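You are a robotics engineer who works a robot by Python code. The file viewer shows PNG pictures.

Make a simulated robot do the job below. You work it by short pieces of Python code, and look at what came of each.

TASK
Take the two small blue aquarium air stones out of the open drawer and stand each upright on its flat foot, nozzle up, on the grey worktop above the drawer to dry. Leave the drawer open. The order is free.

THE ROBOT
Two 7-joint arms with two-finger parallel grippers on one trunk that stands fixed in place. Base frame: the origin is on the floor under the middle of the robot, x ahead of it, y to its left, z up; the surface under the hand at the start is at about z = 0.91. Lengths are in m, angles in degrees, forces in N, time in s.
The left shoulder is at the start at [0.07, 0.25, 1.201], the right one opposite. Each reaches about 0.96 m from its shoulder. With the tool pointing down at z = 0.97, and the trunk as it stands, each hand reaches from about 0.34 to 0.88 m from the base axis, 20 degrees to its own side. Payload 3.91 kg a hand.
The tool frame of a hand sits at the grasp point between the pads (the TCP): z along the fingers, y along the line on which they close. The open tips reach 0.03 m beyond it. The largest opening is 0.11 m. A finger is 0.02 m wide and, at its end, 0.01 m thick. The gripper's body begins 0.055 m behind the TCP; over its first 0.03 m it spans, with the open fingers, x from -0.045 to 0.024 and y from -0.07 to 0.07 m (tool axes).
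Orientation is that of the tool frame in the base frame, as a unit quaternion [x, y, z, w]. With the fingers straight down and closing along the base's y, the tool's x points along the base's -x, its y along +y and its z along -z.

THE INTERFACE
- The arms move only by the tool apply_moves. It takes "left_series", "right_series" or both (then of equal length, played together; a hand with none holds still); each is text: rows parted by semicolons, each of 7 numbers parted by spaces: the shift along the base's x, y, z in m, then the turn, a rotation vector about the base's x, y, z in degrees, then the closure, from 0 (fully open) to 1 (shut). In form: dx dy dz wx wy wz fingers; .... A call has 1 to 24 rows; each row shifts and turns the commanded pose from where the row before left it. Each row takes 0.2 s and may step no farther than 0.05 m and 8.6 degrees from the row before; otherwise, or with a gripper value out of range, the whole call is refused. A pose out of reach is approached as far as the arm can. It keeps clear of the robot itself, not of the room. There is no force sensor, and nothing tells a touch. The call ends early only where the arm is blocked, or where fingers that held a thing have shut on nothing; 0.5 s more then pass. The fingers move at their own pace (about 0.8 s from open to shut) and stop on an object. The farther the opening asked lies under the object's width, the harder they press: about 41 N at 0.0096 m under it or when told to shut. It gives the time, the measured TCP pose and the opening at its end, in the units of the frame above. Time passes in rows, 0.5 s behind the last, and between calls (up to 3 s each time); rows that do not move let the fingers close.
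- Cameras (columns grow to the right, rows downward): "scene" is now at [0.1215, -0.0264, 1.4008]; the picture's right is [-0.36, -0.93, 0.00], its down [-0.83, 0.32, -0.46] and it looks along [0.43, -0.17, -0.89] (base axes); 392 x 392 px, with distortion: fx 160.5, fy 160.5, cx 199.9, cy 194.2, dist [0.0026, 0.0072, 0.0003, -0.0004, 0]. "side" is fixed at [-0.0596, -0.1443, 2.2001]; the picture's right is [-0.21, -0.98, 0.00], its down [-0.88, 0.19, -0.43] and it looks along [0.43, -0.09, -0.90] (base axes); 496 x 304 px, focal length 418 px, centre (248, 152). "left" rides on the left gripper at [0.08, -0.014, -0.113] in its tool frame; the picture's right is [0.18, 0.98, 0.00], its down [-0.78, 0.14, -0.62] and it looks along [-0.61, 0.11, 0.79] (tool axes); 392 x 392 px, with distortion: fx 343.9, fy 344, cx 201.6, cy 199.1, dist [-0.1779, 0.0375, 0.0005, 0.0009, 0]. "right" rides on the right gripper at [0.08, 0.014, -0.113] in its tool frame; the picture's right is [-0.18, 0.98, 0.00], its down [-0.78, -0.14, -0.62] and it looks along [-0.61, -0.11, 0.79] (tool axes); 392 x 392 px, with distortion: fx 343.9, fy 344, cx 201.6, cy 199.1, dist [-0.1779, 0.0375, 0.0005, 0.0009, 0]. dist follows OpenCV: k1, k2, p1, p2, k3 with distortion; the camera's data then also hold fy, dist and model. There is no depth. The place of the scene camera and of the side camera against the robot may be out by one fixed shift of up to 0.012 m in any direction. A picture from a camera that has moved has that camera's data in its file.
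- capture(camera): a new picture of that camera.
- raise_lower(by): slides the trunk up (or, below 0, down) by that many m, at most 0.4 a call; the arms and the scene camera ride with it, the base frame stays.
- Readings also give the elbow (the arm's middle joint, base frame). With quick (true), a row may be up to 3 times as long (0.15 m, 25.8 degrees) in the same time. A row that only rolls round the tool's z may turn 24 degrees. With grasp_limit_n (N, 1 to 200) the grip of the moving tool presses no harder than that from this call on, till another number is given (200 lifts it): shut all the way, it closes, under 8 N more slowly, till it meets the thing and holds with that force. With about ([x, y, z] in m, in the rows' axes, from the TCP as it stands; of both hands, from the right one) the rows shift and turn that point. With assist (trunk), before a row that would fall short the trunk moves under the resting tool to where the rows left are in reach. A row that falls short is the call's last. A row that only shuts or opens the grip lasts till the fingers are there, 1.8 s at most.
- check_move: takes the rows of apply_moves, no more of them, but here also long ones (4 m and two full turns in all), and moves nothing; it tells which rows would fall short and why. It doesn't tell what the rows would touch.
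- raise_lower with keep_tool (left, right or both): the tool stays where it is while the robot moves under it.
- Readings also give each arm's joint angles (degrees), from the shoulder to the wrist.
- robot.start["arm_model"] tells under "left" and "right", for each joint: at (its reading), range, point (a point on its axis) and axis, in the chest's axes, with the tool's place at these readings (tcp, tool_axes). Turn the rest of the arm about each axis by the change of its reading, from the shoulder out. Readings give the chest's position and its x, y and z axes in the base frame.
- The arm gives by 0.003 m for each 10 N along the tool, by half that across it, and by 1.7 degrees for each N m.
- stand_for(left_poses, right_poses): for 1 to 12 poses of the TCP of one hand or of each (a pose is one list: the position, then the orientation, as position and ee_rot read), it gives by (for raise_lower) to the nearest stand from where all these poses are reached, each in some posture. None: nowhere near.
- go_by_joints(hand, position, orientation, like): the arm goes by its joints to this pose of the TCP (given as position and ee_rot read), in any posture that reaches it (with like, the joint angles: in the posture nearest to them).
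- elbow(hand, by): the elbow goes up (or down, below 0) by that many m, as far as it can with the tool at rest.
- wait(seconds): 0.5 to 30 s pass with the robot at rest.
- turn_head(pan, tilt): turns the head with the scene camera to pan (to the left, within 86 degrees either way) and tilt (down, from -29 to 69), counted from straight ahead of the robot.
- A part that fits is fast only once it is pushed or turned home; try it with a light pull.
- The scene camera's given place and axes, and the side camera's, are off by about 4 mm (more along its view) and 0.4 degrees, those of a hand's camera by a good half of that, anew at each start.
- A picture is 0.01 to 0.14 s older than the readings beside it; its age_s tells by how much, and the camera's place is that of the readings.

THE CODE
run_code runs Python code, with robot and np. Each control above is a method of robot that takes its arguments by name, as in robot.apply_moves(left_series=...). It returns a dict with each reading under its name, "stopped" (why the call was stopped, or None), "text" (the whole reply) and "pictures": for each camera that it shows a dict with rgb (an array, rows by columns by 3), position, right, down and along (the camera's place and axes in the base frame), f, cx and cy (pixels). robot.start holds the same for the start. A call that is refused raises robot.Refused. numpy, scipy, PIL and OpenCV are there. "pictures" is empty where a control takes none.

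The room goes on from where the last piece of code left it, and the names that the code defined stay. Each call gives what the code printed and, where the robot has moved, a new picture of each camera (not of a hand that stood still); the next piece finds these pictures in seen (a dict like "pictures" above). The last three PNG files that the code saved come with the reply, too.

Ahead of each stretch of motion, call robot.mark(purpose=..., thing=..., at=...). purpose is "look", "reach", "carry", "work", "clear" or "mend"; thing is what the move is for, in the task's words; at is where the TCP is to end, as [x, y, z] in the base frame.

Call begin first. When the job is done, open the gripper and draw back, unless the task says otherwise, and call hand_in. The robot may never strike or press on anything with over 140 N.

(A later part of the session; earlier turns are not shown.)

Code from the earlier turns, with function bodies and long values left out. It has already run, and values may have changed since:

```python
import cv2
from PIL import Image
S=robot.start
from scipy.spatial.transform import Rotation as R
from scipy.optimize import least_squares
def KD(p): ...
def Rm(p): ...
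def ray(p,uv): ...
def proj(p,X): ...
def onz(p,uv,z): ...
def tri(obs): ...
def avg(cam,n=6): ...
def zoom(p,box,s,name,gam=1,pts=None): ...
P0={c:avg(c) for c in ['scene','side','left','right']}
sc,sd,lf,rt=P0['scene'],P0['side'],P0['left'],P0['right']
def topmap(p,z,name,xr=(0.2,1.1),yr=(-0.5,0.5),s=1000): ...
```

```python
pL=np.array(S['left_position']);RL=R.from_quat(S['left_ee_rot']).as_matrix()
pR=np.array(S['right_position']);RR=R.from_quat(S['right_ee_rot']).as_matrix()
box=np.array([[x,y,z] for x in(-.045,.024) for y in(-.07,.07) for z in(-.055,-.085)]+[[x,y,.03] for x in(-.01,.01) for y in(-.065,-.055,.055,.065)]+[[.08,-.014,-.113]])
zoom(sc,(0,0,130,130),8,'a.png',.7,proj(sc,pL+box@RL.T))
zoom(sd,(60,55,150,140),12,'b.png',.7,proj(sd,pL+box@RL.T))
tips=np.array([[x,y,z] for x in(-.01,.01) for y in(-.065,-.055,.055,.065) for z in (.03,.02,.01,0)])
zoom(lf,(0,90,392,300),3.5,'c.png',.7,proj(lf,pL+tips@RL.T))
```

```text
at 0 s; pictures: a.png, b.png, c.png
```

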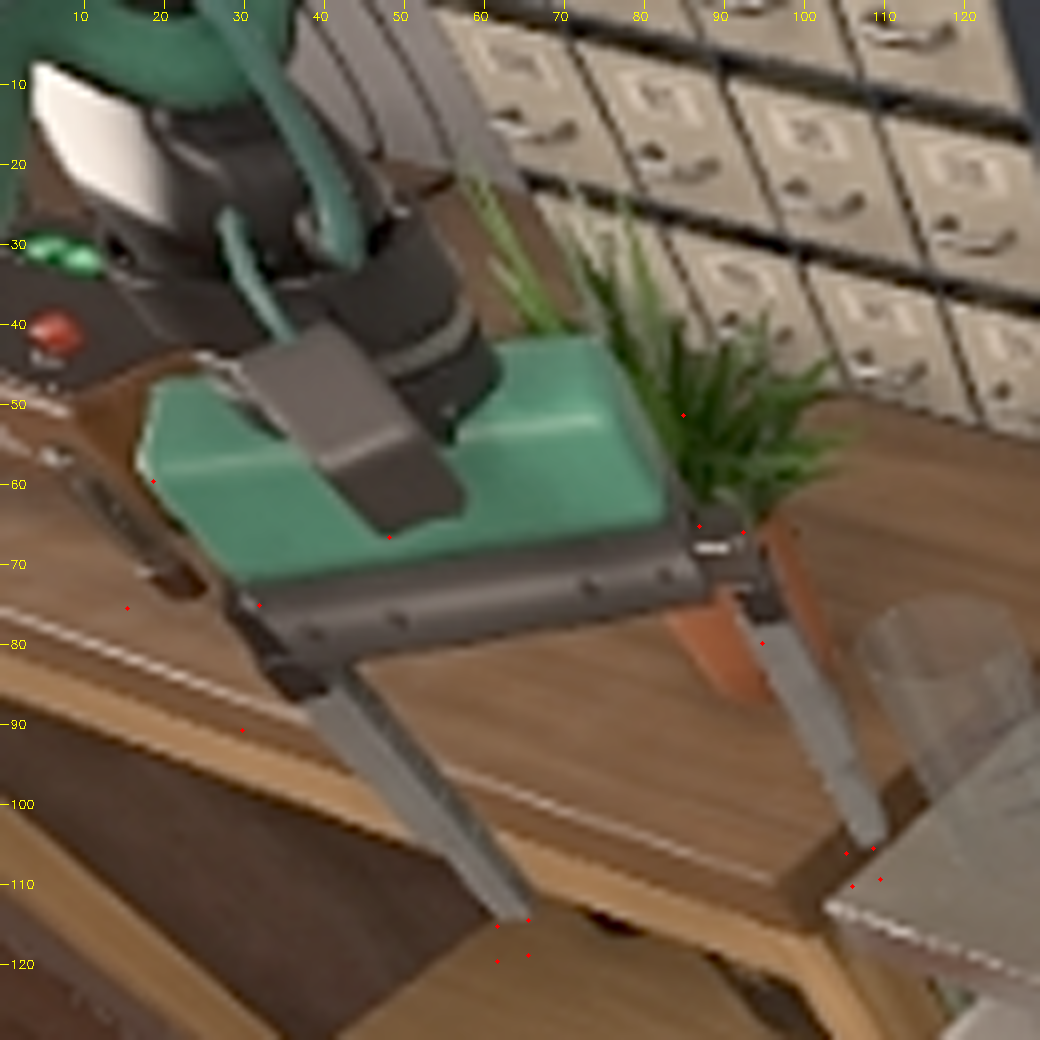

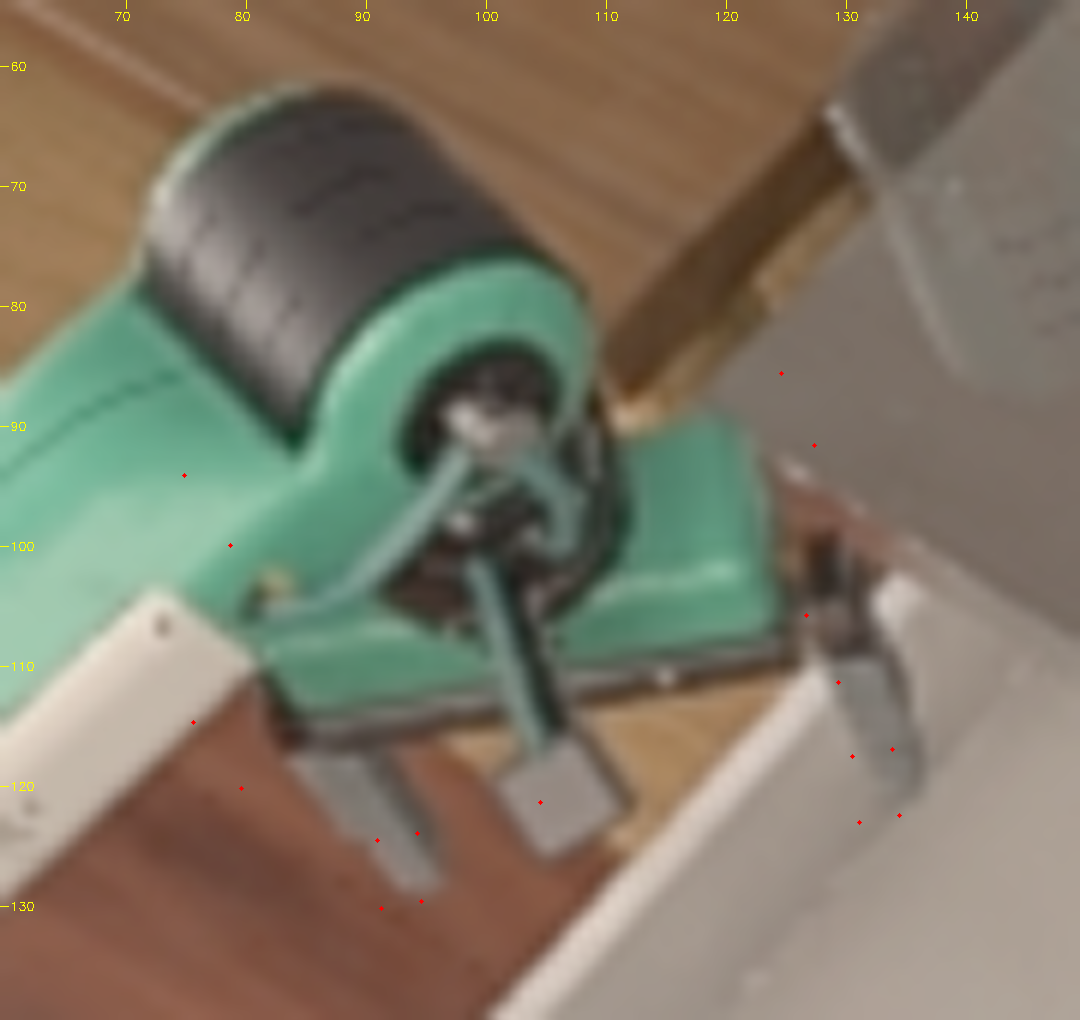

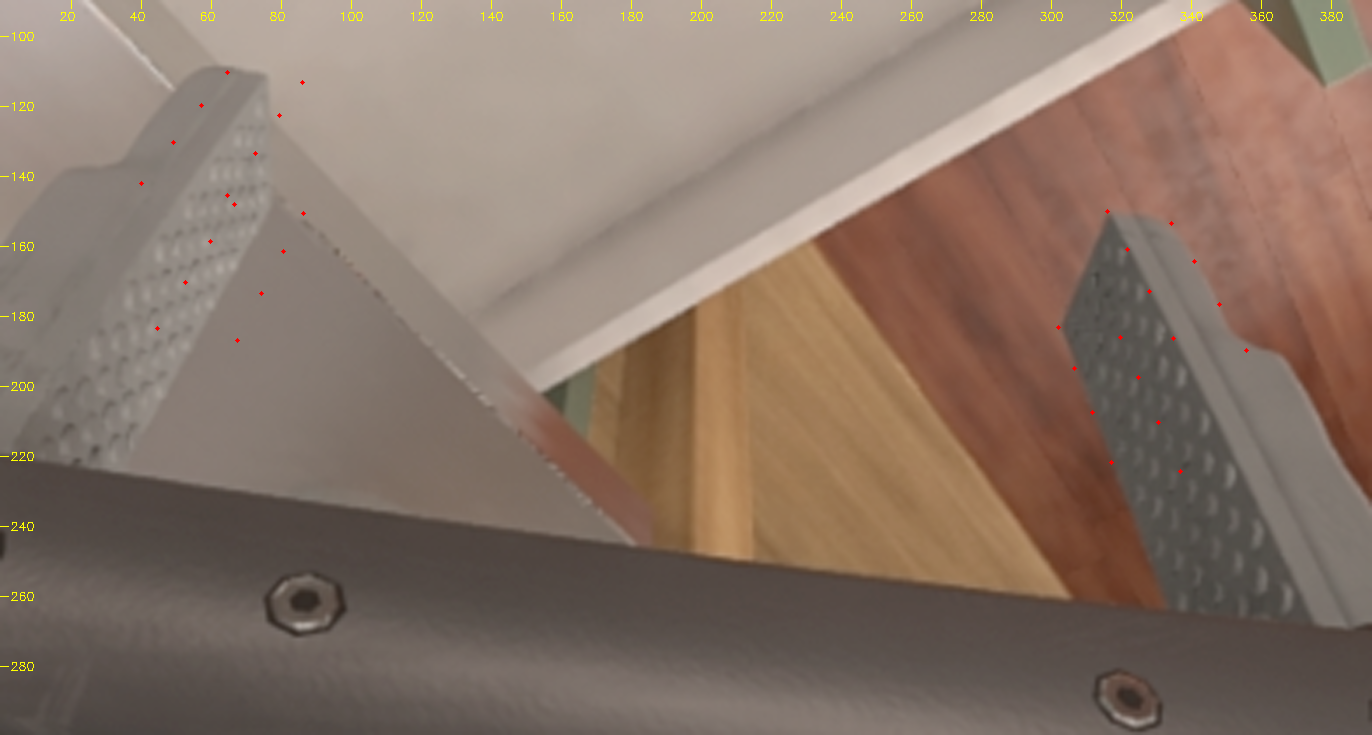

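```python
def corr(p,c):
    q=dict(p); M=Rm(p); q['position']=np.array(p['position'])+M.T@c[:3]
    M2=R.from_rotvec(c[3:]).as_matrix().T@M; q['right'],q['down'],q['along']=M2; return q
for k in P0: P0[k]['cam']=k
known=[]  # (pic, uv, X, sigma)
for uv,t in [((76.3,111.5),(.01,-.055,.03)),((77.7,147.5),(-.01,-.055,.03)),((316.5,151),(.01,.055,.03)),((303.3,183.5),(-.01,.055,.03))]: known.append((lf,uv,pL+RL@t,1.))
for uv,t in [((87,153.5),(.01,-.055,.03)),((100.5,184.5),(-.01,-.055,.03)),((315,117),(.01,.055,.03)),((315,152),(-.01,.055,.03))]: known.append((rt,uv,pR+RR@t,1.))
known+= [(sc,(63.6,114.3),pL+RL@(.01,.059,.029),1),(sc,(108.5,105.2),pL+RL@(.01,-.059,.029),1),(sd,(94.6,128.9),pL+RL@(.01,.059,.029),1),(sd,(134.7,121.3),pL+RL@(.01,-.059,.029),1.5),
 (sc,(232.3,96.3),pR+RR@(.01,.059,.029),1),(sd,(260,117.7),pR+RR@(.01,.059,.029),1)]
pts={'Ac':[(sc,(107.4,179.5)),(sd,(112.5,172.4)),(lf,(279.3,30.8))],
'At':[(sc,(113.3,180)),(sd,(119.3,174)),(lf,(263.7,16.7))],
'Bt':[(sc,(141.7,168.5)),(sd,(154.8,163.4)),(lf,(155.8,9.6))],
'Bc':[(sc,(143.8,173)),(sd,(156.4,169.6))],
'fi':[(sc,(63,165.7)),(sd,(69,155.5)),(lf,(378.3,114.3))],
'fo':[(sc,(59.3,168.5)),(sd,(65.7,159)),(lf,(391,108))],
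'bt':[(sc,(78.5,171.5)),(sd,(84.5,162)),(lf,(347.5,81))],
'zero':[(sc,(235.3,123.7)),(sd,(269.7,133.7)),(rt,(232.5,59.3))]}
cams=['scene','side','left','right']
def BA(pts,verbose=True):
    names=list(pts); x0=np.r_[np.zeros(27),np.concatenate([tri(pts[n])[0] for n in names])]
    def get(x,p):
        i=cams.index(p['cam']); q=corr(p,x[6*i:6*i+6])
        if i<2: q['position']=q['position']+x[24:27]
        return q
    sig=np.r_[[.003,.003,.008,.005,.005,.005]*2,[.0018,.0018,.005,.003,.003,.003]*2,[.005]*3]
    def f(x):
        r=[x[:27]/sig]
        for p,uv,X,s in known: r.append((proj(get(x,p),X)[0]-uv)/s)
        for j,n in enumerate(names):
            for p,uv in pts[n]: r.append((proj(get(x,p),x[27+3*j:30+3*j])[0]-uv)/(.5 if p['cam'] in('scene','side') else .8))
        return np.concatenate(r)
    s=least_squares(f,x0,x_scale=.001); x=s.x; C=np.sqrt(np.diag(np.linalg.inv(s.jac.T@s.jac)))
    if verbose:
        print(x[:24].reshape(4,6),x[24:27],'cost',s.cost,'max',np.abs(s.fun).max())
        for j,n in enumerate(names): print(n,x[27+3*j:30+3*j],C[27+3*j:30+3*j])
    return (lambda p:get(x,p)),{n:x[27+3*j:30+3*j] for j,n in enumerate(names)}
fix,W=BA(pts)
uvw=lambda X:np.array([(X[0]+X[1])/2**.5,(X[0]-X[1])/2**.5,X[2]])
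for z in (.90,.91,.92):
    print(z,[uvw(onz(fix(p),uv,z))[1].round(4) for p,uv in [(sc,(103,112.5)),(sc,(160,131.5)),(sc,(237,158)),(sd,(125,93.5)),(sd,(200,138.3)),(sd,(281,186.3)),(lf,(101,166)),(lf,(139,204)),(lf,(180,244))]])
for n in W: print(n,uvw(W[n]))
for z in (.78,.79,.80): print(uvw(onz(fix(lf),(327,62.5),z)))
```

```text
[[-0.0007  0.0019  0.0018 -0.005  -0.0005 -0.0062]
 [-0.0002 -0.      0.0014  0.0001 -0.0022  0.0016]
 [ 0.0019 -0.0007  0.0068 -0.0009 -0.0003 -0.0024]
 [ 0.0004 -0.001  -0.0028  0.0004  0.0002 -0.0009]] [-0.0028  0.0038 -0.0034] cost 15.752406039946326 max 2.0912116185143077
Ac [0.6311 0.2279 0.7788] [0.0018 0.0018 0.005 ]
At [0.6186 0.2037 0.7797] [0.0016 0.0016 0.0048]
Bt [0.6345 0.0723 0.78  ] [0.0016 0.0011 0.0042]
Bc [0.6062 0.0673 0.7826] [0.007  0.0024 0.0119]
fi [0.6797 0.3465 0.8738] [0.0022 0.0029 0.0045]
fo [0.6682 0.3578 0.8751] [0.002  0.0029 0.0043]
bt [0.6573 0.3059 0.8473] [0.002  0.0025 0.0047]
zero [ 0.5767 -0.3463  0.9556] [0.0014 0.0007 0.0037]
0.9 [np.float64(0.5369), np.float64(0.5398), np.float64(0.5382), np.float64(0.5313), np.float64(0.5309), np.float64(0.5317), np.float64(0.5316), np.float64(0.5319), np.float64(0.532)]
0.91 [np.float64(0.528), np.float64(0.5309), np.float64(0.5293), np.float64(0.5276), np.float64(0.5273), np.float64(0.5281), np.float64(0.5251), np.float64(0.5254), np.float64(0.5255)]
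0.92 [np.float64(0.5192), np.float64(0.5219), np.float64(0.5205), np.float64(0.524), np.float64(0.5236), np.float64(0.5244), np.float64(0.5186), np.float64(0.5189), np.float64(0.519)]
Ac [0.6074 0.2851 0.7788]
At [0.5815 0.2933 0.7797]
Bt [0.4998 0.3975 0.78  ]
Bc [0.4763 0.3811 0.7826]
fi [0.7256 0.2356 0.8738]
fo [0.7255 0.2195 0.8751]
bt [0.6811 0.2485 0.8473]
zero [0.1629 0.6526 0.9556]
[0.6773 0.2504 0.78  ]
[0.673  0.2519 0.79  ]
[0.6687 0.2533 0.8   ]
at 0 s; pictures: none, as the robot has not moved
```

```python
from scipy.spatial.transform import Slerp
Z=np.array([0,0,1.])
def azv(a): a=np.radians(a); return np.array([np.cos(a),np.sin(a),0])
def Rgrasp(az,th,phi=0):
    n=azv(az);t=np.radians(th); z=-np.sin(t)*n-np.cos(t)*Z; x=-np.cos(t)*n+np.sin(t)*Z
    return R.from_rotvec(n*np.radians(phi))*R.from_matrix(np.c_[x,np.cross(z,x),z])
def Rplace(az,th):
    n=azv(az);t=np.radians(th); z=np.cos(t)*n-np.sin(t)*Z; x=-np.cos(t)*Z-np.sin(t)*n
    return R.from_matrix(np.c_[x,np.cross(z,x),z])
def xyz(u,v,z): return np.array([(u+v)/2**.5,(u-v)/2**.5,z])
def rowsof(poses,g):
    out=[]
    for i in range(1,len(poses)):
        d=poses[i][0]-poses[i-1][0]; w=np.degrees((poses[i][1]*poses[i-1][1].inv()).as_rotvec())
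        gi=g if np.isscalar(g) else g[i-1]
        out.append(' '.join('%.5f'%v for v in [*d,*w,gi]))
    return '; '.join(out)
Bc=(onz(fix(sc),(143.8,173),.78)+onz(fix(sd),(156.4,169.6),.78))/2
print(Bc,np.degrees(np.arctan2(*(W['Bt']-Bc)[1::-1])),np.degrees(np.arctan2(*(W['At']-W['Ac'])[1::-1])))
cur=(pL.copy(),R.from_matrix(RL))
def tip(X,Rr,d=.025): return (np.array(X)-Rr.apply([0,0,d]),Rr)
gB=Rgrasp(9,38); gA=Rgrasp(-117,38,-10)
print(gA.as_matrix())
for paz in (-25,-45):
  seq=[cur,tip(Bc+[0,0,.07],gB),tip(Bc,gB),tip(Bc+[0,0,.12],gB),tip(xyz(.42,.595,.97),Rplace(paz,38)),tip(xyz(.42,.595,.925),Rplace(paz,38)),tip(xyz(.42,.53,.99),Rplace(paz,38)),tip(W['Ac']+[0,0,.12],gA),tip(W['Ac'],gA)]
  print(robot.check_move(left_series=rowsof(seq,.5))['text'])
print(robot.check_move(right_series=rowsof([(pR,R.from_matrix(RR)),tip(W['Ac']+[0,0,.12],gA),tip(W['Ac'],gA),tip(W['Ac']+[0,0,.15],gA),tip(xyz(.45,.595,.97),Rplace(-10,38)),tip(xyz(.45,.595,.925),Rplace(-10,38))],.5))['text'])
```

```text
[0.6079 0.0677 0.78  ] 9.905698541568146 -117.4085790855596
[[ 0.453   0.8775  0.1576]
 [ 0.6536 -0.4471  0.6107]
 [ 0.6063 -0.1736 -0.776 ]]
left hand would fall short: row 7, 8 (row 7: joint 7 at its end (1 is at the shoulder); short by 0.162 m and 70.0 degrees; another posture of the arm reaches the last pose; with assist the robot looks for a place from which the rows are in reach)
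left hand would fall short: row 7, 8 (row 7: joint 7 at its end (1 is at the shoulder); short by 0.207 m and 82.0 degrees; another posture of the arm reaches the last pose; with assist the robot looks for a place from which the rows are in reach)
right hand would fall short: row 1, 2, 3, 4, 5 (row 1: the arm would meet the other arm; short by 0.098 m and 20.0 degrees; another posture of the arm reaches the last pose; with assist the robot looks for a place from which the rows are in reach)
at 0 s; pictures: scene, side
```

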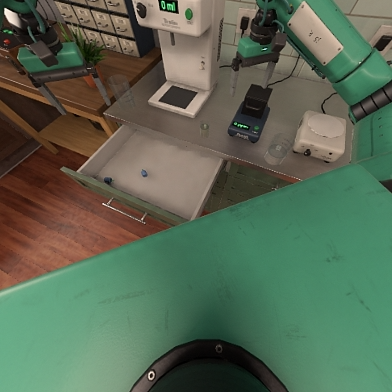

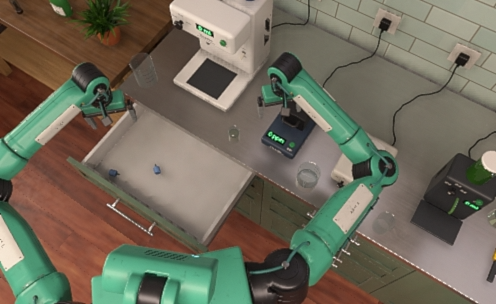

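```python
from scipy.interpolate import PchipInterpolator
from scipy.spatial.transform import RotationSpline
def path(wps,vs=.035,ws=7.,nmin=3):
    # smooth path through waypoints, eased at both ends
    L=[0]
    for a,b in zip(wps[:-1],wps[1:]): L.append(L[-1]+max(np.linalg.norm(b[0]-a[0])/vs,np.degrees((b[1]*a[1].inv()).magnitude())/ws,1e-3))
    n=max(nmin,int(np.ceil(L[-1]+1.6)))
    w=np.ones(n)
    if n>=5: w[[0,-1]]=.4; w[[1,-2]]=.8
    elif n>=3: w[[0,-1]]=.6
    t=np.clip(np.r_[0,np.cumsum(w)]/w.sum()*L[-1],0,L[-1])
    Pp=PchipInterpolator(L,np.array([p for p,_ in wps]))(t); Rs=Slerp(L,R.concatenate([r for _,r in wps]))(t)
    return [(Pp[i],Rs[i]) for i in range(n+1)]
def meas(r,h='left'): return np.array(r[h+'_position']),R.from_quat(r[h+'_ee_rot'])
def run(ps,g,**k):
    global cur,last
    last=robot.apply_moves(left_series=rowsof(ps,g),**k); cur=ps[-1]; m=meas(last)
    print(len(ps)-1,'rows; stopped',last['stopped'],'pos',m[0],'err',m[0]-cur[0],np.degrees((m[1]*cur[1].inv()).as_rotvec()),'w',last['left_width'],last['left_joint angles'],last['left_elbow'],last['chest position'])
def snap(c='left',n=3):
    p=avg(c,n);p['cam']=c;p['tcp']=meas(last);return p
gB=Rgrasp(10,38)
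t1=tip(Bc+[0.0,.015,.16],gB)
robot.mark(purpose='reach',thing='blue air stone in the middle of the drawer',at=[float(v) for v in tip(Bc,gB)[0]])
run(path([cur,t1]),.55)
L1=snap(); zoom(L1,(0,0,392,392),2.5,'a.png',.8,proj(fix(L1),[W['Ac'],W['At'],W['Bt'],Bc]))
```

```text
8 rows; stopped None pos [0.6226 0.0884 0.9626] err [-0.0005  0.0031  0.0029] [-0.1536 -0.0522 -0.2363] w 0.0498 [83.4, 17.5, -91.5, 61.4, -62.8, 105.8, -123.5] [0.4548, 0.3512, 1.1554] [0.0049, -0.0014, 1.201]
at 3 s; pictures: scene, left, side, a.png
```

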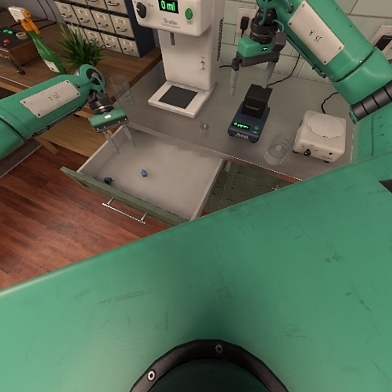

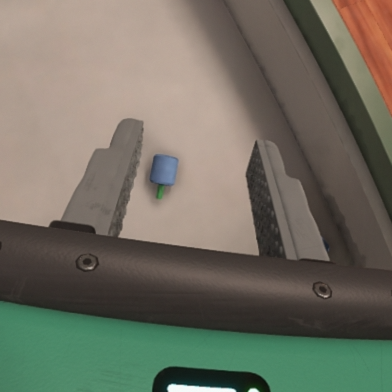

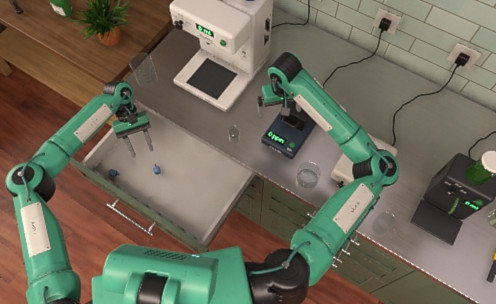

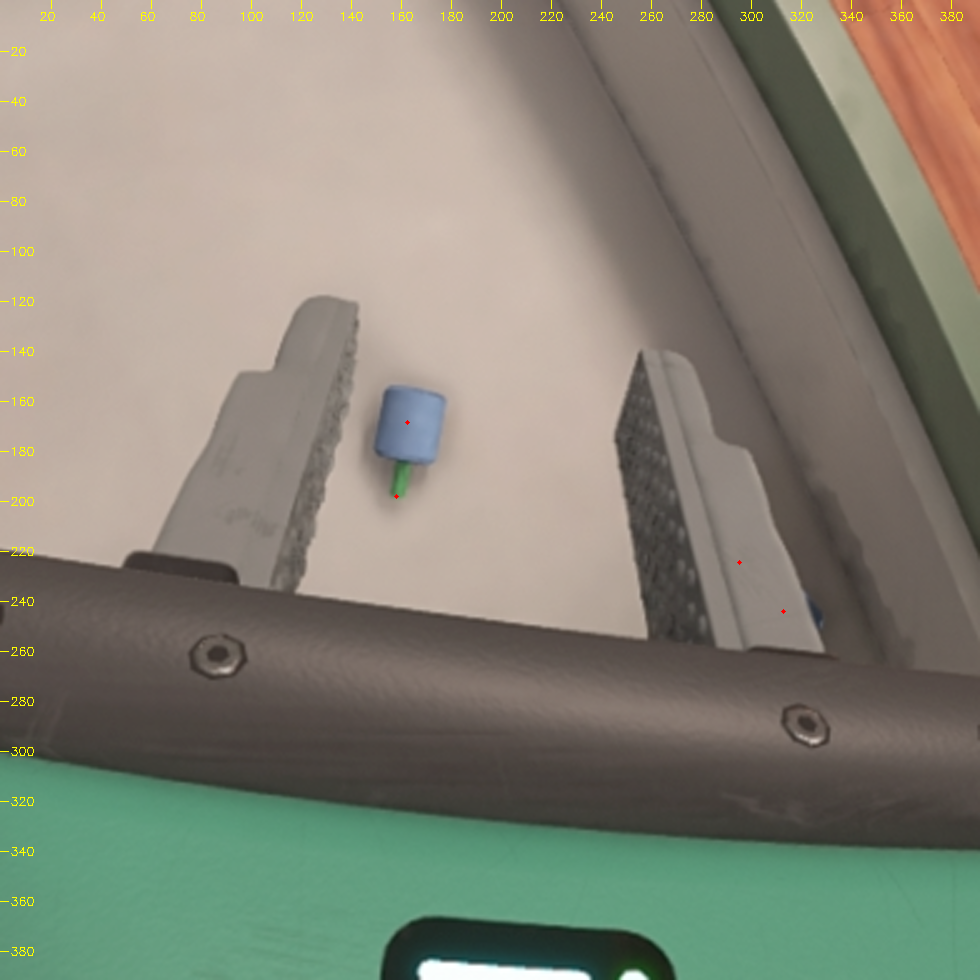

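```python
r=robot.capture(camera='left'); print(r['text'])
print(L1['position'],seen['left']['position'],cur[0])
zoom(L1,(135,140,195,210),14,'a.png',.9)
s1=snap('side');c1=snap('scene')
zoom(s1,(90,75,190,185),10,'b.png',.8)
zoom(c1,(75,90,160,190),10,'c.png',.8)
```

```text
taken
[0.6323 0.0756 1.1002] [0.6323 0.0756 1.1002] [0.6231 0.0853 0.9597]
at 3 s; pictures: a.png, b.png, c.png
```

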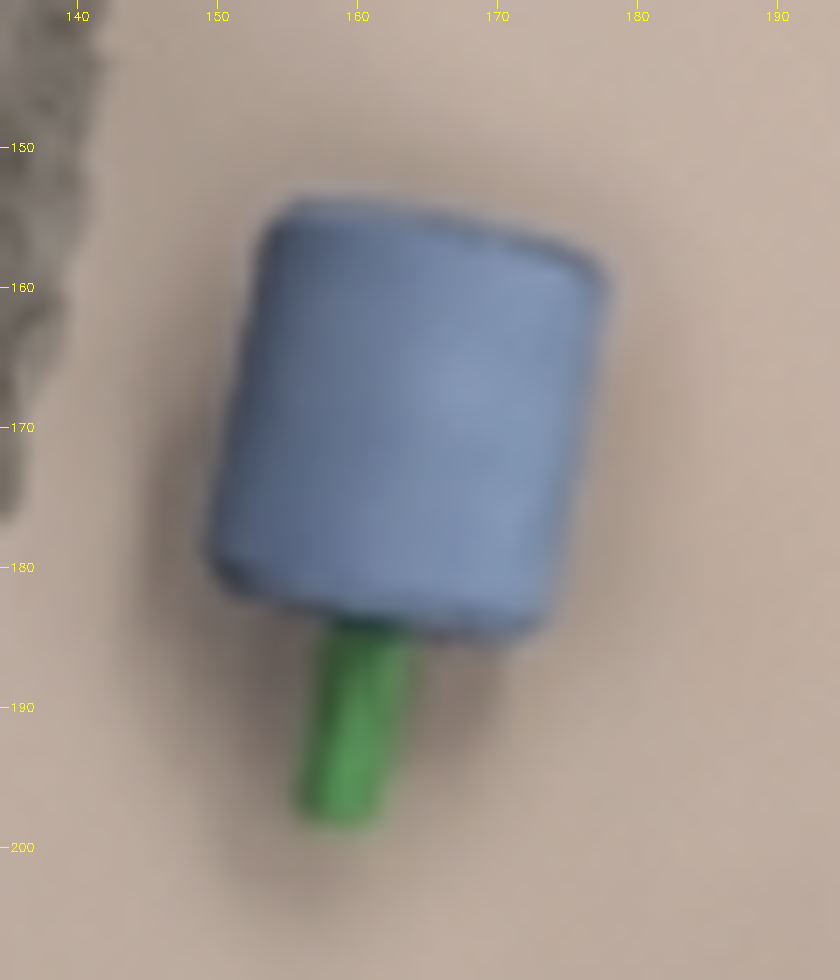

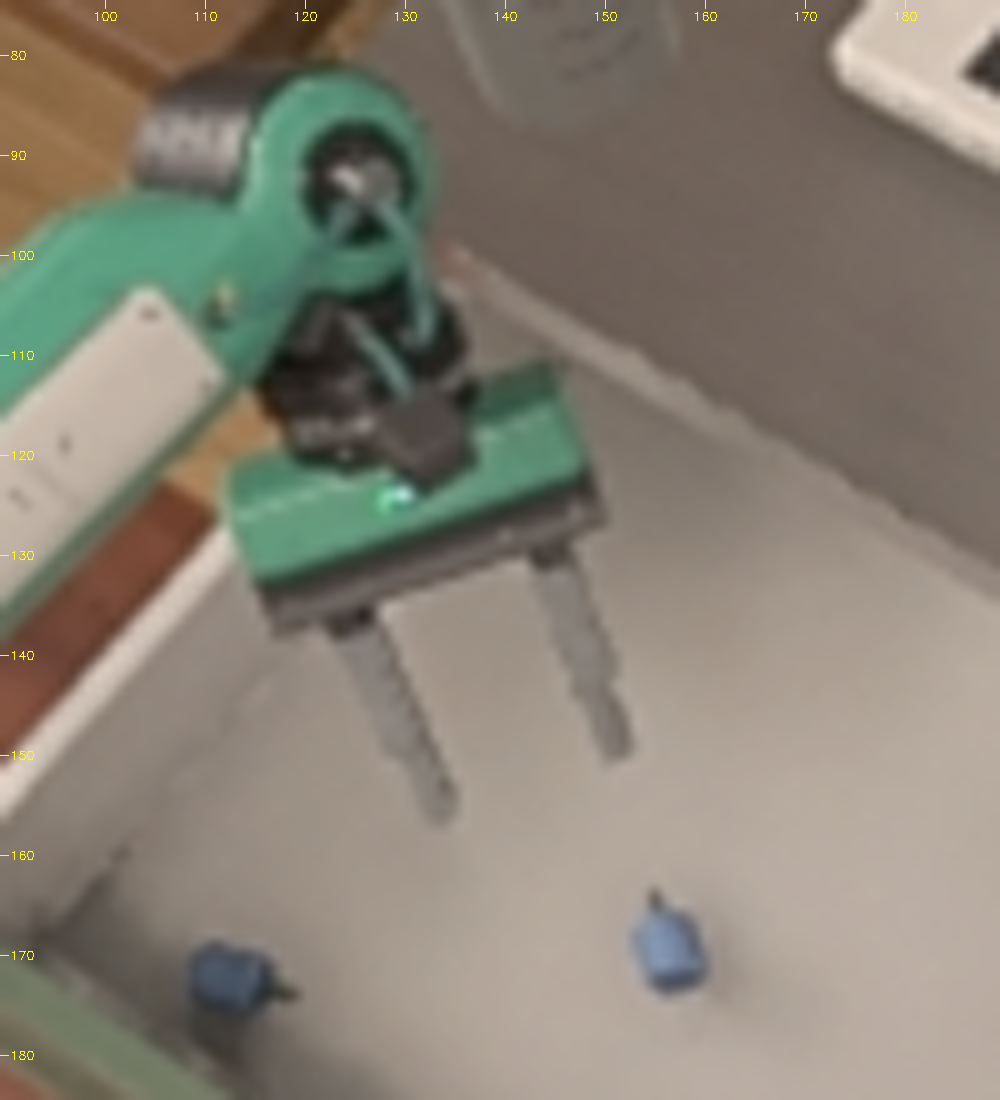

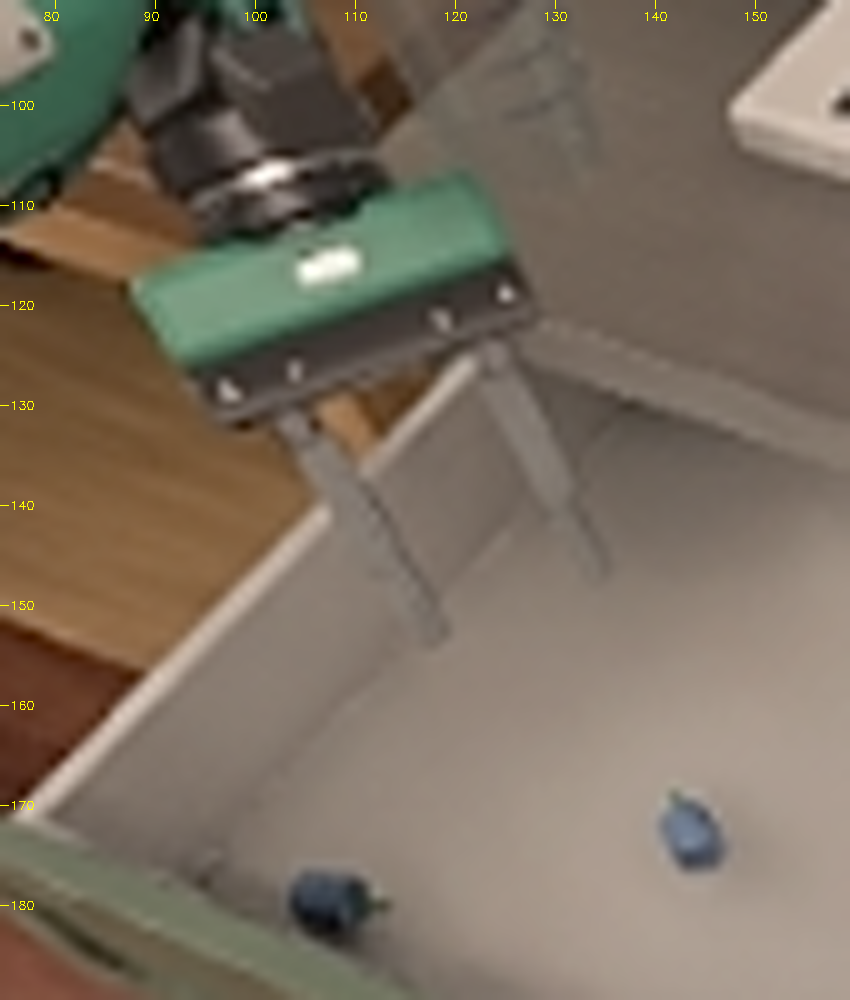

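```python
Tc=RL.T@(lf['position']-pL); Mc=Rm(lf)@RL; print(Tc,Mc)
def tcp_of(p):
    Rr=Rm(p).T@Mc; return p['position']-Rr@Tc,R.from_matrix(Rr)
t=tcp_of(L1); print(t[0],t[0]-cur[0],np.degrees((t[1]*cur[1].inv()).as_rotvec()))
for uv,y in [((133.7,156.8),.029),((151.3,150.5),-.029)]: known.append((s1,uv,t[0]+t[1].apply((.005,y,.03)),1))
for uv,y in [((118.3,153.7),.029),((134.2,147.7),-.029)]: known.append((c1,uv,t[0]+t[1].apply((-.008,y,.03)),1))
pts['Bt'].append((L1,(158.4,198.3))); pts['Bc'].append((L1,(163.7,169.4)))
fix,W=BA(pts)
f1=fix(L1);z=W['Bc'][2]
e=[onz(f1,uv,z) for uv in [(152.6,158),(149.2,178),(178,161),(174.3,182),(166,154.7),(161.5,184),(158.4,198.3)]]
az=lambda d:np.degrees(np.arctan2(d[1],d[0]))
print(az(e[1]-e[0]),az(e[3]-e[2]),az(e[6]-e[4]),np.linalg.norm(e[0]-e[2]),np.linalg.norm(e[4]-e[5]),np.linalg.norm(e[6]-e[5]))
```

```text
[ 0.0807 -0.014  -0.1135] [[ 0.1764  0.9843  0.0005]
 [-0.7757  0.1393 -0.6155]
 [-0.6059  0.1082  0.7881]]
[0.6239 0.088  0.9611] [0.0008 0.0027 0.0014] [-0.131  -0.0692 -0.1034]
[[-0.0008  0.0019  0.0019 -0.0052 -0.0007 -0.0057]
 [-0.0002 -0.0001  0.0016  0.     -0.0023  0.0019]
 [ 0.0018 -0.0008  0.0068 -0.0014 -0.0002 -0.002 ]
 [ 0.0004 -0.001  -0.0028  0.0003  0.0002 -0.0008]] [-0.0025  0.004  -0.0034] cost 17.062820389881605 max 2.1217707541367474
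Ac [0.6312 0.2279 0.7793] [0.0017 0.0017 0.0048]
At [0.6187 0.2038 0.7802] [0.0016 0.0015 0.0045]
Bt [0.6348 0.0726 0.7801] [0.0009 0.0007 0.0032]
Bc [0.6084 0.0688 0.7794] [0.0008 0.0008 0.0031]
fi [0.6799 0.3465 0.8742] [0.0021 0.0028 0.0043]
fo [0.6684 0.3578 0.8755] [0.002  0.0028 0.0041]
bt [0.6574 0.3059 0.8478] [0.0019 0.0024 0.0045]
zero [ 0.5768 -0.3462  0.9553] [0.0013 0.0007 0.0035]
8.661817306561476 8.186703488856487 8.30568317008747 0.023292932136495328 0.02706202093830135 0.013306663624901028
at 3 s; pictures: none, as the robot has not moved
```

```python
gB=Rgrasp(8.3,38); Bc=W['Bc']
robot.mark(purpose='reach',thing='blue air stone in the middle of the drawer',at=[float(v) for v in tip(Bc,gB,.027)[0]])
run(path([cur,tip(Bc+[0,0,.028],gB,.027)],vs=.03),.62)
L2=snap(); t=tcp_of(L2); print(t[0],t[0]-cur[0],np.degrees((t[1]*cur[1].inv()).as_rotvec()))
zoom(L2,(120,100,280,240),7,'a.png',.9,proj(fix(L2),[W['Bt'],Bc]))
```

```text
6 rows; stopped None pos [0.6242 0.0735 0.8292] err [-0.0006  0.0023  0.0005] [-0.2294  0.2706 -0.0985] w 0.0417 [73.6, 10.6, -94.6, 48.5, -69.5, 99.9, -133.8] [0.4508, 0.3015, 1.0875] [0.005, -0.0017, 1.201]
[0.6249 0.0736 0.8276] [ 0.0001  0.0024 -0.0011] [-0.2021  0.1913 -0.0632]
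at 4 s; pictures: scene, left, side, a.png
```

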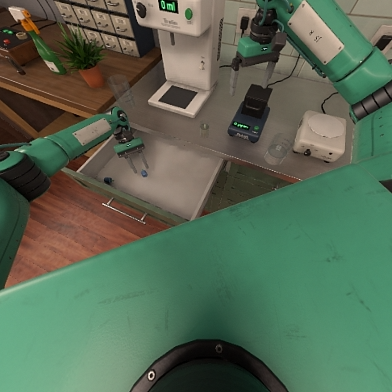

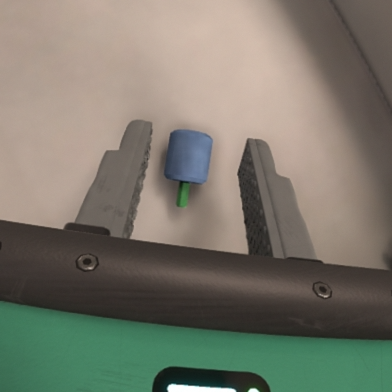

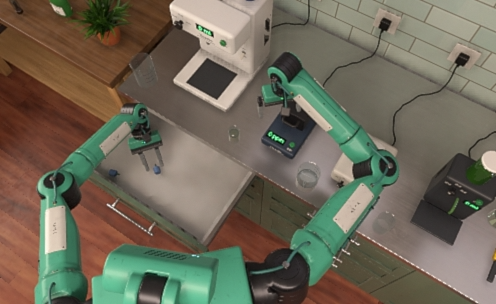

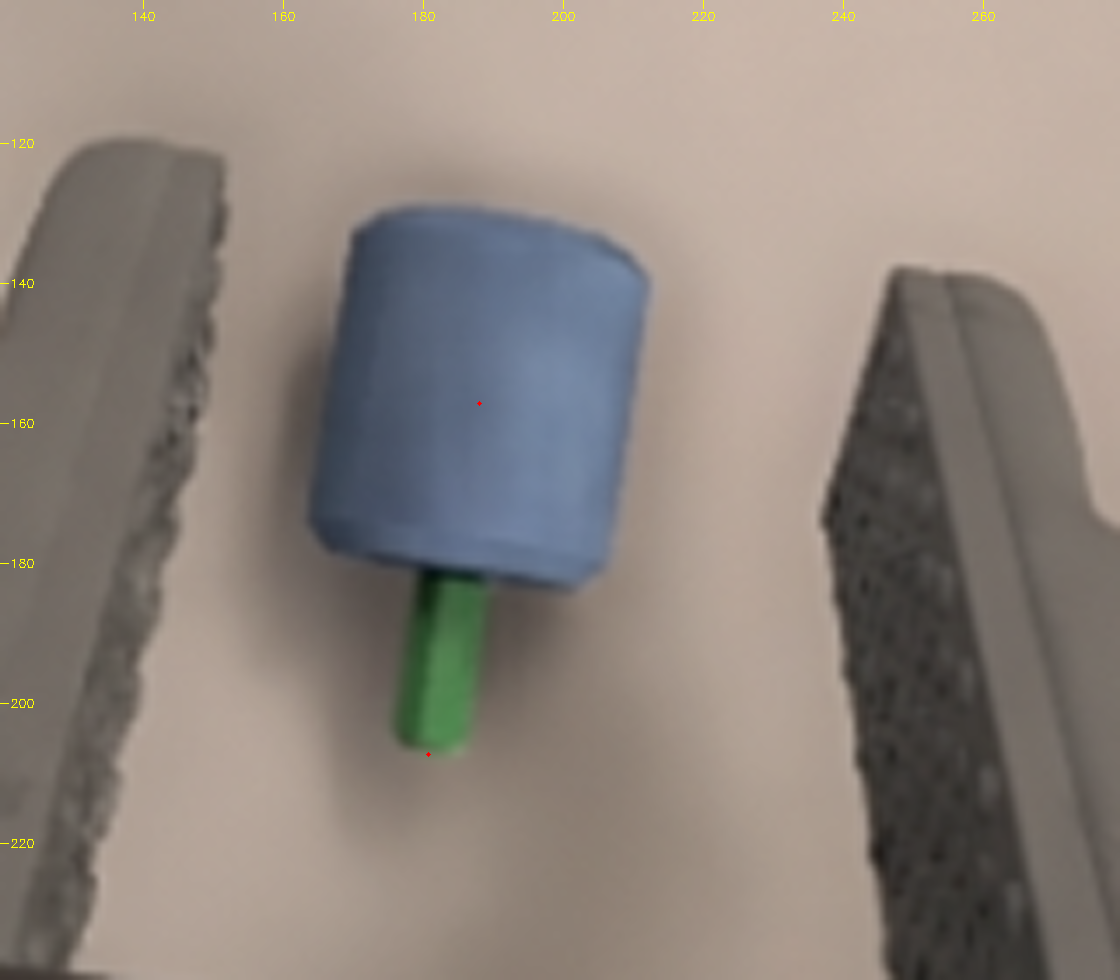

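```python
from scipy.ndimage import map_coordinates, gaussian_filter1d
from scipy.spatial import ConvexHull
def model(c,n,r,L,ch,N=48):
    n=n/np.linalg.norm(n); a=np.cross(n,[.3,.2,.9] if abs(n[2])<.7 else [1,0,0]);a/=np.linalg.norm(a);b=np.cross(n,a);t=np.linspace(0,2*np.pi,N,endpoint=False)
    ring=np.outer(np.cos(t),a)+np.outer(np.sin(t),b)
    return np.vstack([c+n*s+ring*q for s,q in[(-L/2,r-ch),(-L/2+ch,r),(L/2-ch,r),(L/2,r-ch)]])
def sdist(uv,q):
    h=ConvexHull(uv); return (q@h.equations[:,:2].T+h.equations[:,2]).max(1)
def edges(p,c0,rad):
    im=p['rgb'].astype(float); m=((im[...,2]-im[...,0]>4)&(im[...,2]>im[...,1])).astype(np.uint8)
    n,lab=cv2.connectedComponents(m); m=lab==lab[int(c0[1]),int(c0[0])]
    ys,xs=np.nonzero(m); k=np.hypot(xs-c0[0],ys-c0[1])<rad; q=np.c_[xs,ys][k].astype(float); h=ConvexHull(q); c=q.mean(0); out=[]
    for a in np.linspace(0,2*np.pi,120,endpoint=False):
        d=np.array([np.cos(a),np.sin(a)]); den=h.equations[:,:2]@d; tt=np.where(den>1e-6,-(h.equations[:,:2]@c+h.equations[:,2])/np.maximum(den,1e-6),1e9); r0=tt.min()
        ts=np.arange(r0-2.5,r0+3.5,.05); xy=c+np.outer(ts,d)
        v=np.array([map_coordinates(im[...,j],[xy[:,1],xy[:,0]],order=1) for j in range(3)]).T
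        if v[-1,1]>v[-1,0]: continue
        o=v[-10:].mean(0); s=v[:,2]-v[:,0]*o[2]/o[0]
        g=np.linalg.norm(gaussian_filter1d(v,10,axis=0,order=1),axis=1); i=g[20:-20].argmax()+20
        out.append(xy[i])
    return np.array(out)
E1=edges(L1,(164,169),25);E2=edges(L2,(188,156),40);EA0=edges(lf,(279,31),18)
def f(x):
    M=model(x[:3],azv(x[3]),x[4],x[5],x[6]); r=[sdist(proj(fix(p),M),E)-x[8] for p,E in[(L1,E1),(L2,E2)]]
    T=x[:3]+azv(x[3])*x[7]
    r+=[(proj(fix(p),T)[0]-uv)*2 for p,uv in[(lf,(155.8,9.6)),(L1,(158.4,198.3)),(L2,(181.2,207))]]
    return np.r_[np.concatenate(r),x[8]*10]
s=least_squares(f,np.r_[Bc,8.3,.0115,.026,.002,.026,0],x_scale=[.001]*3+[1]+[.001]*4+[1],loss='soft_l1',f_scale=.3); print(s.x,np.std(s.fun))
zoom(L2,(150,115,230,215),9,'a.png',.9,E2);zoom(L1,(140,145,190,205),14,'b.png',.9,E1)
pts['Bt'].append((L2,(181.2,207))); pts['Bc'].append((L2,tuple(proj(fix(L2),s.x[:3])[0])))
for p,w,l in[(L1,.0498,[((143,121),(.01,-1)),((256.5,139.3),(.01,1)),((245.6,175),(-.01,1))]),(L2,.0417,[((151.5,121.8),(.01,-1)),((247.5,137.8),(.01,1)),((237,173.5),(-.01,1))])]:
    t=tcp_of(p)
    for uv,(x,sg) in l:
        X=t[0]+t[1].apply([x,sg*w/2,.03]); print(proj(fix(p),X)[0]-uv); known.append((p,uv,X,1.5))
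fix,W=BA(pts)
```

```text
[0.608  0.0688 0.778  8.0588 0.0116 0.025  0.0015 0.027  0.007 ] 0.37912444690907343
[ 1.6982 -0.8523]
[-1.1847 -1.1559]
[-1.2859 -0.6386]
[ 2.3784 -0.262 ]
[-0.8705 -1.1667]
[-0.8273 -0.4137]
[[-0.0008  0.0019  0.0019 -0.0052 -0.0006 -0.0057]
 [-0.0002 -0.0001  0.0018 -0.0001 -0.0022  0.0019]
 [ 0.0018 -0.0009  0.0072 -0.001  -0.0001 -0.0017]
 [ 0.0004 -0.001  -0.0028  0.0003  0.0003 -0.0008]] [-0.0024  0.0041 -0.0035] cost 20.413928214759824 max 2.456008290936296
Ac [0.6311 0.2279 0.7794] [0.0016 0.0016 0.0047]
At [0.6186 0.2038 0.7803] [0.0015 0.0014 0.0045]
Bt [0.6344 0.0726 0.7807] [0.0004 0.0004 0.0029]
Bc [0.6081 0.0687 0.7798] [0.0005 0.0004 0.0027]
fi [0.6798 0.3463 0.8741] [0.002  0.0027 0.0042]
fo [0.6683 0.3577 0.8754] [0.0019 0.0027 0.0041]
bt [0.6573 0.3057 0.8478] [0.0018 0.0023 0.0044]
zero [ 0.5769 -0.3462  0.9552] [0.0013 0.0007 0.0035]
at 4 s; pictures: a.png, b.png
```

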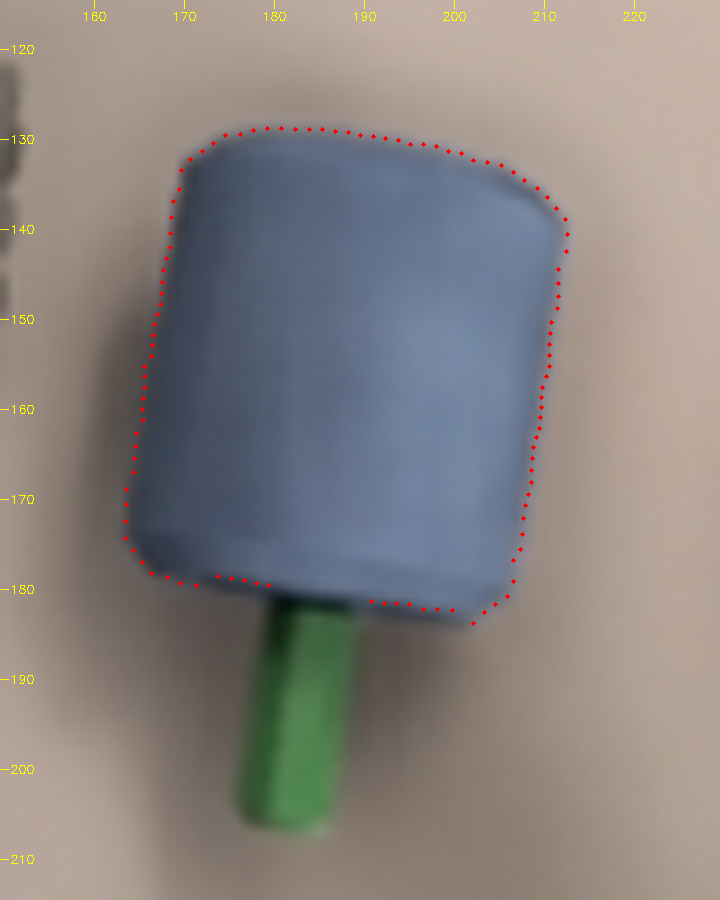

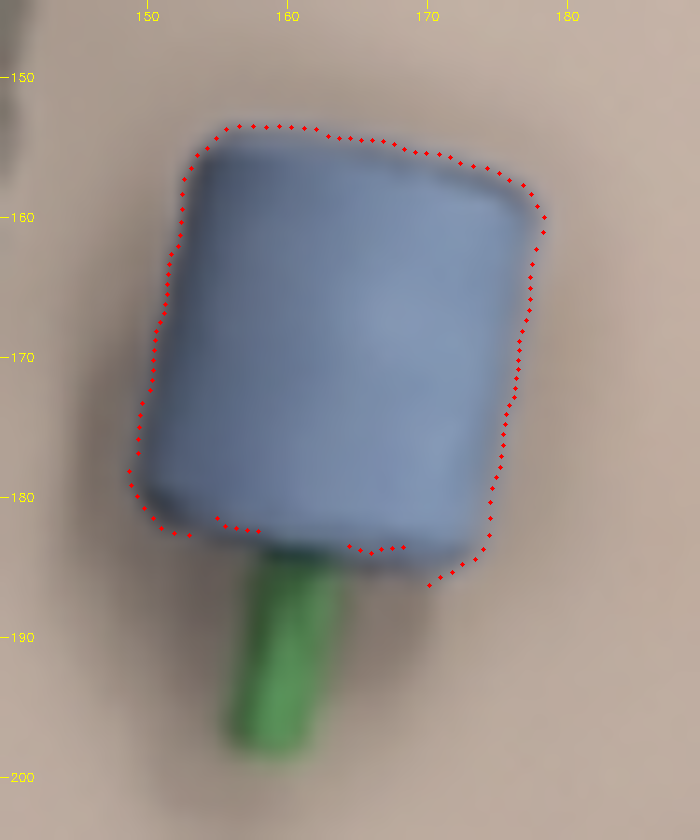

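```python
t=tcp_of(L2); off=t[0]-cur[0]
Bc=np.array([.608,.0688,.779]); gB=Rgrasp(8.2,38)
g=tip(Bc,gB,.027)
robot.mark(purpose='reach',thing='blue air stone in the middle of the drawer',at=[float(v) for v in g[0]])
ps=path([cur,(g[0]-off,gB)],vs=.014); n=len(ps)-1
run(ps+[ps[-1]],[.62]*n+[1],grasp_limit_n=15)
L3=snap(); t=tcp_of(L3); print(t[0],t[0]-g[0],np.degrees((t[1]*cur[1].inv()).as_rotvec()))
zoom(L3,(120,100,280,240),7,'a.png',.9,proj(fix(L3),model(Bc,azv(8.2),.0115,.025,.0015,16)))
```

```text
5 rows; stopped None pos [0.6244 0.0707 0.8017] err [0.     0.0019 0.0003] [-0.1365  0.0227  0.2152] w 0.0229 [71.7, 8.5, -95.2, 44.6, -70.7, 98.7, -136.1] [0.4477, 0.2913, 1.0755] [0.0049, -0.0015, 1.201]
[0.6249 0.0703 0.8013] [ 0.0005 -0.0009  0.001 ] [-0.0372 -0.0327  0.0713]
at 8 s; pictures: scene, left, side, a.png
```

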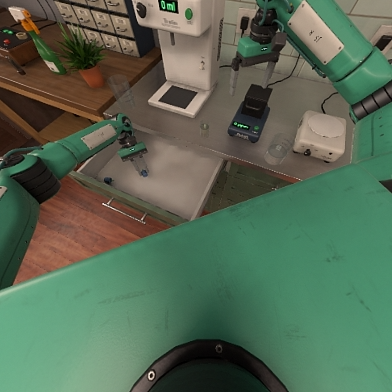

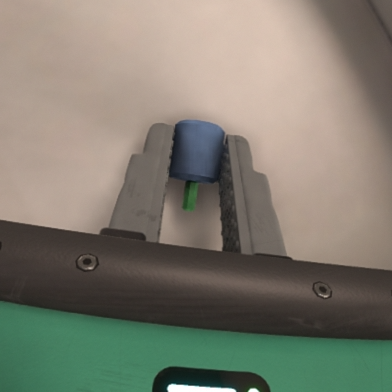

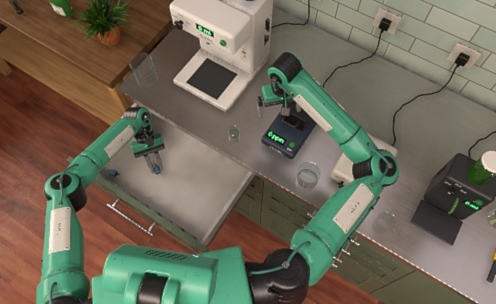

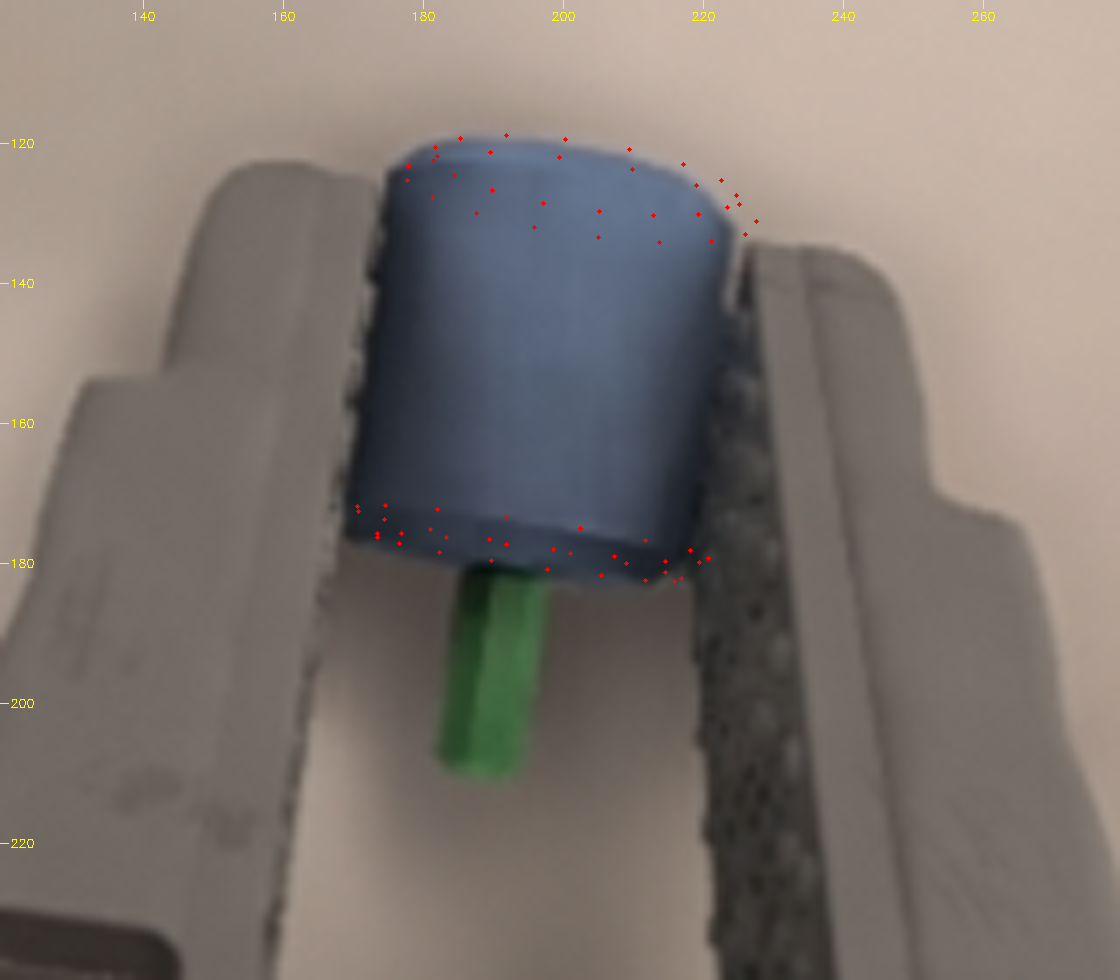

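```python
t=tcp_of(L3); cB=t[1].inv().apply(Bc-t[0]); print(cB); cB[1]=0
def hold(X,Rr,c): return (np.array(X)-Rr.apply(c)-off,Rr)
off=np.array([.0004,.002,0])
pB=Rplace(-38,38); spotB=xyz(.41,.59,.91+.0125)
sl=Slerp([0,1],R.concatenate([gB,pB]))
wps=[cur,hold(Bc+[0,0,.05],sl(.08),cB),hold(xyz(.455,.43,.92),sl(.5),cB),hold(xyz(.425,.53,.965),sl(.85),cB),hold(spotB+[0,0,.015],pB,cB)]
ps=path(wps)
for p,r_ in ps: print(uvw(p+r_.apply(cB)),uvw(p+r_.apply(Tc)))
print(robot.check_move(left_series=rowsof(ps,1))['text'])
```

```text
[-0.0004  0.001   0.028 ]
[0.4766 0.3827 0.779 ] [0.4868 0.4079 0.9404]
[0.4766 0.3823 0.7933] [0.4839 0.403  0.9555]
[0.4766 0.3821 0.8196] [0.4781 0.3937 0.9828]
[0.4774 0.3841 0.8415] [0.4708 0.3818 1.005 ]
[0.4763 0.3888 0.8594] [0.4614 0.3711 1.0214]
[0.4733 0.3957 0.8752] [0.4508 0.3624 1.0338]
[0.4688 0.4043 0.8891] [0.4397 0.3554 1.0426]
[0.4634 0.4139 0.9016] [0.4286 0.3498 1.0481]
[0.4574 0.4241 0.9128] [0.418  0.3452 1.0507]
[0.4515 0.4346 0.9233] [0.4086 0.3417 1.051 ]
[0.4459 0.4487 0.9341] [0.4006 0.3427 1.0503]
[0.4404 0.4667 0.9449] [0.394  0.3486 1.0482]
[0.435  0.4875 0.9543] [0.3885 0.3585 1.0437]
[0.4292 0.5097 0.9614] [0.384  0.3712 1.036 ]
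[0.423  0.5323 0.9651] [0.3801 0.3858 1.0241]
[0.4164 0.5574 0.958 ] [0.3771 0.4044 1.0009]
[0.4111 0.5796 0.9449] [0.3754 0.4227 0.9748]
[0.4083 0.5911 0.9375] [0.3747 0.4327 0.9608]
every row is in reach
at 8 s; pictures: scene, side
```

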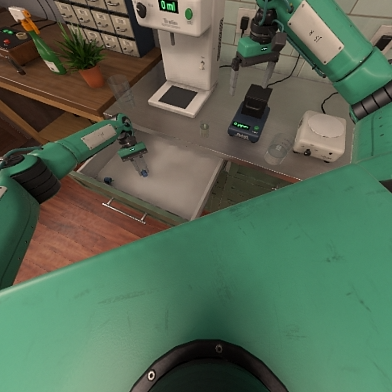

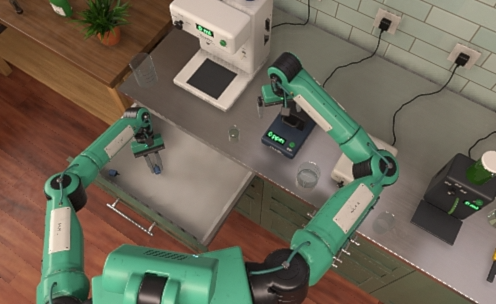

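```python
robot.mark(purpose='carry',thing='blue air stone, upright onto the grey worktop',at=[float(v) for v in hold(spotB,pB,cB)[0]+off])
run(ps,1)
L4=snap(); t=tcp_of(L4); print(t[0],t[0]-cur[0],np.degrees((t[1]*cur[1].inv()).as_rotvec()))
zoom(L4,(0,0,392,392),3,'a.png',.8,proj(fix(L4),[xyz(u,.5253,.91) for u in np.arange(.33,.46,.01)]+[spotB-[0,0,.0125]]))
s4=snap('side');c4=snap('scene')
zoom(s4,(90,85,250,195),7,'b.png',.8)
zoom(c4,(95,85,215,195),9,'c.png',.8)
```

```text
17 rows; stopped None pos [ 0.6874 -0.1122  0.9542] err [-0.0017  0.0033 -0.0003] [-0.0087  0.0123 -0.3284] w 0.0224 [80.0, 14.5, -95.8, 89.0, -142.6, 44.8, -121.4] [0.4578, 0.3311, 1.1318] [0.0053, -0.0022, 1.2002]
[ 0.6881 -0.1136  0.9551] [-0.001   0.002   0.0006] [-0.2008  0.1384 -0.1247]
at 11 s; pictures: scene, left, side, a.png, b.png, c.png
```

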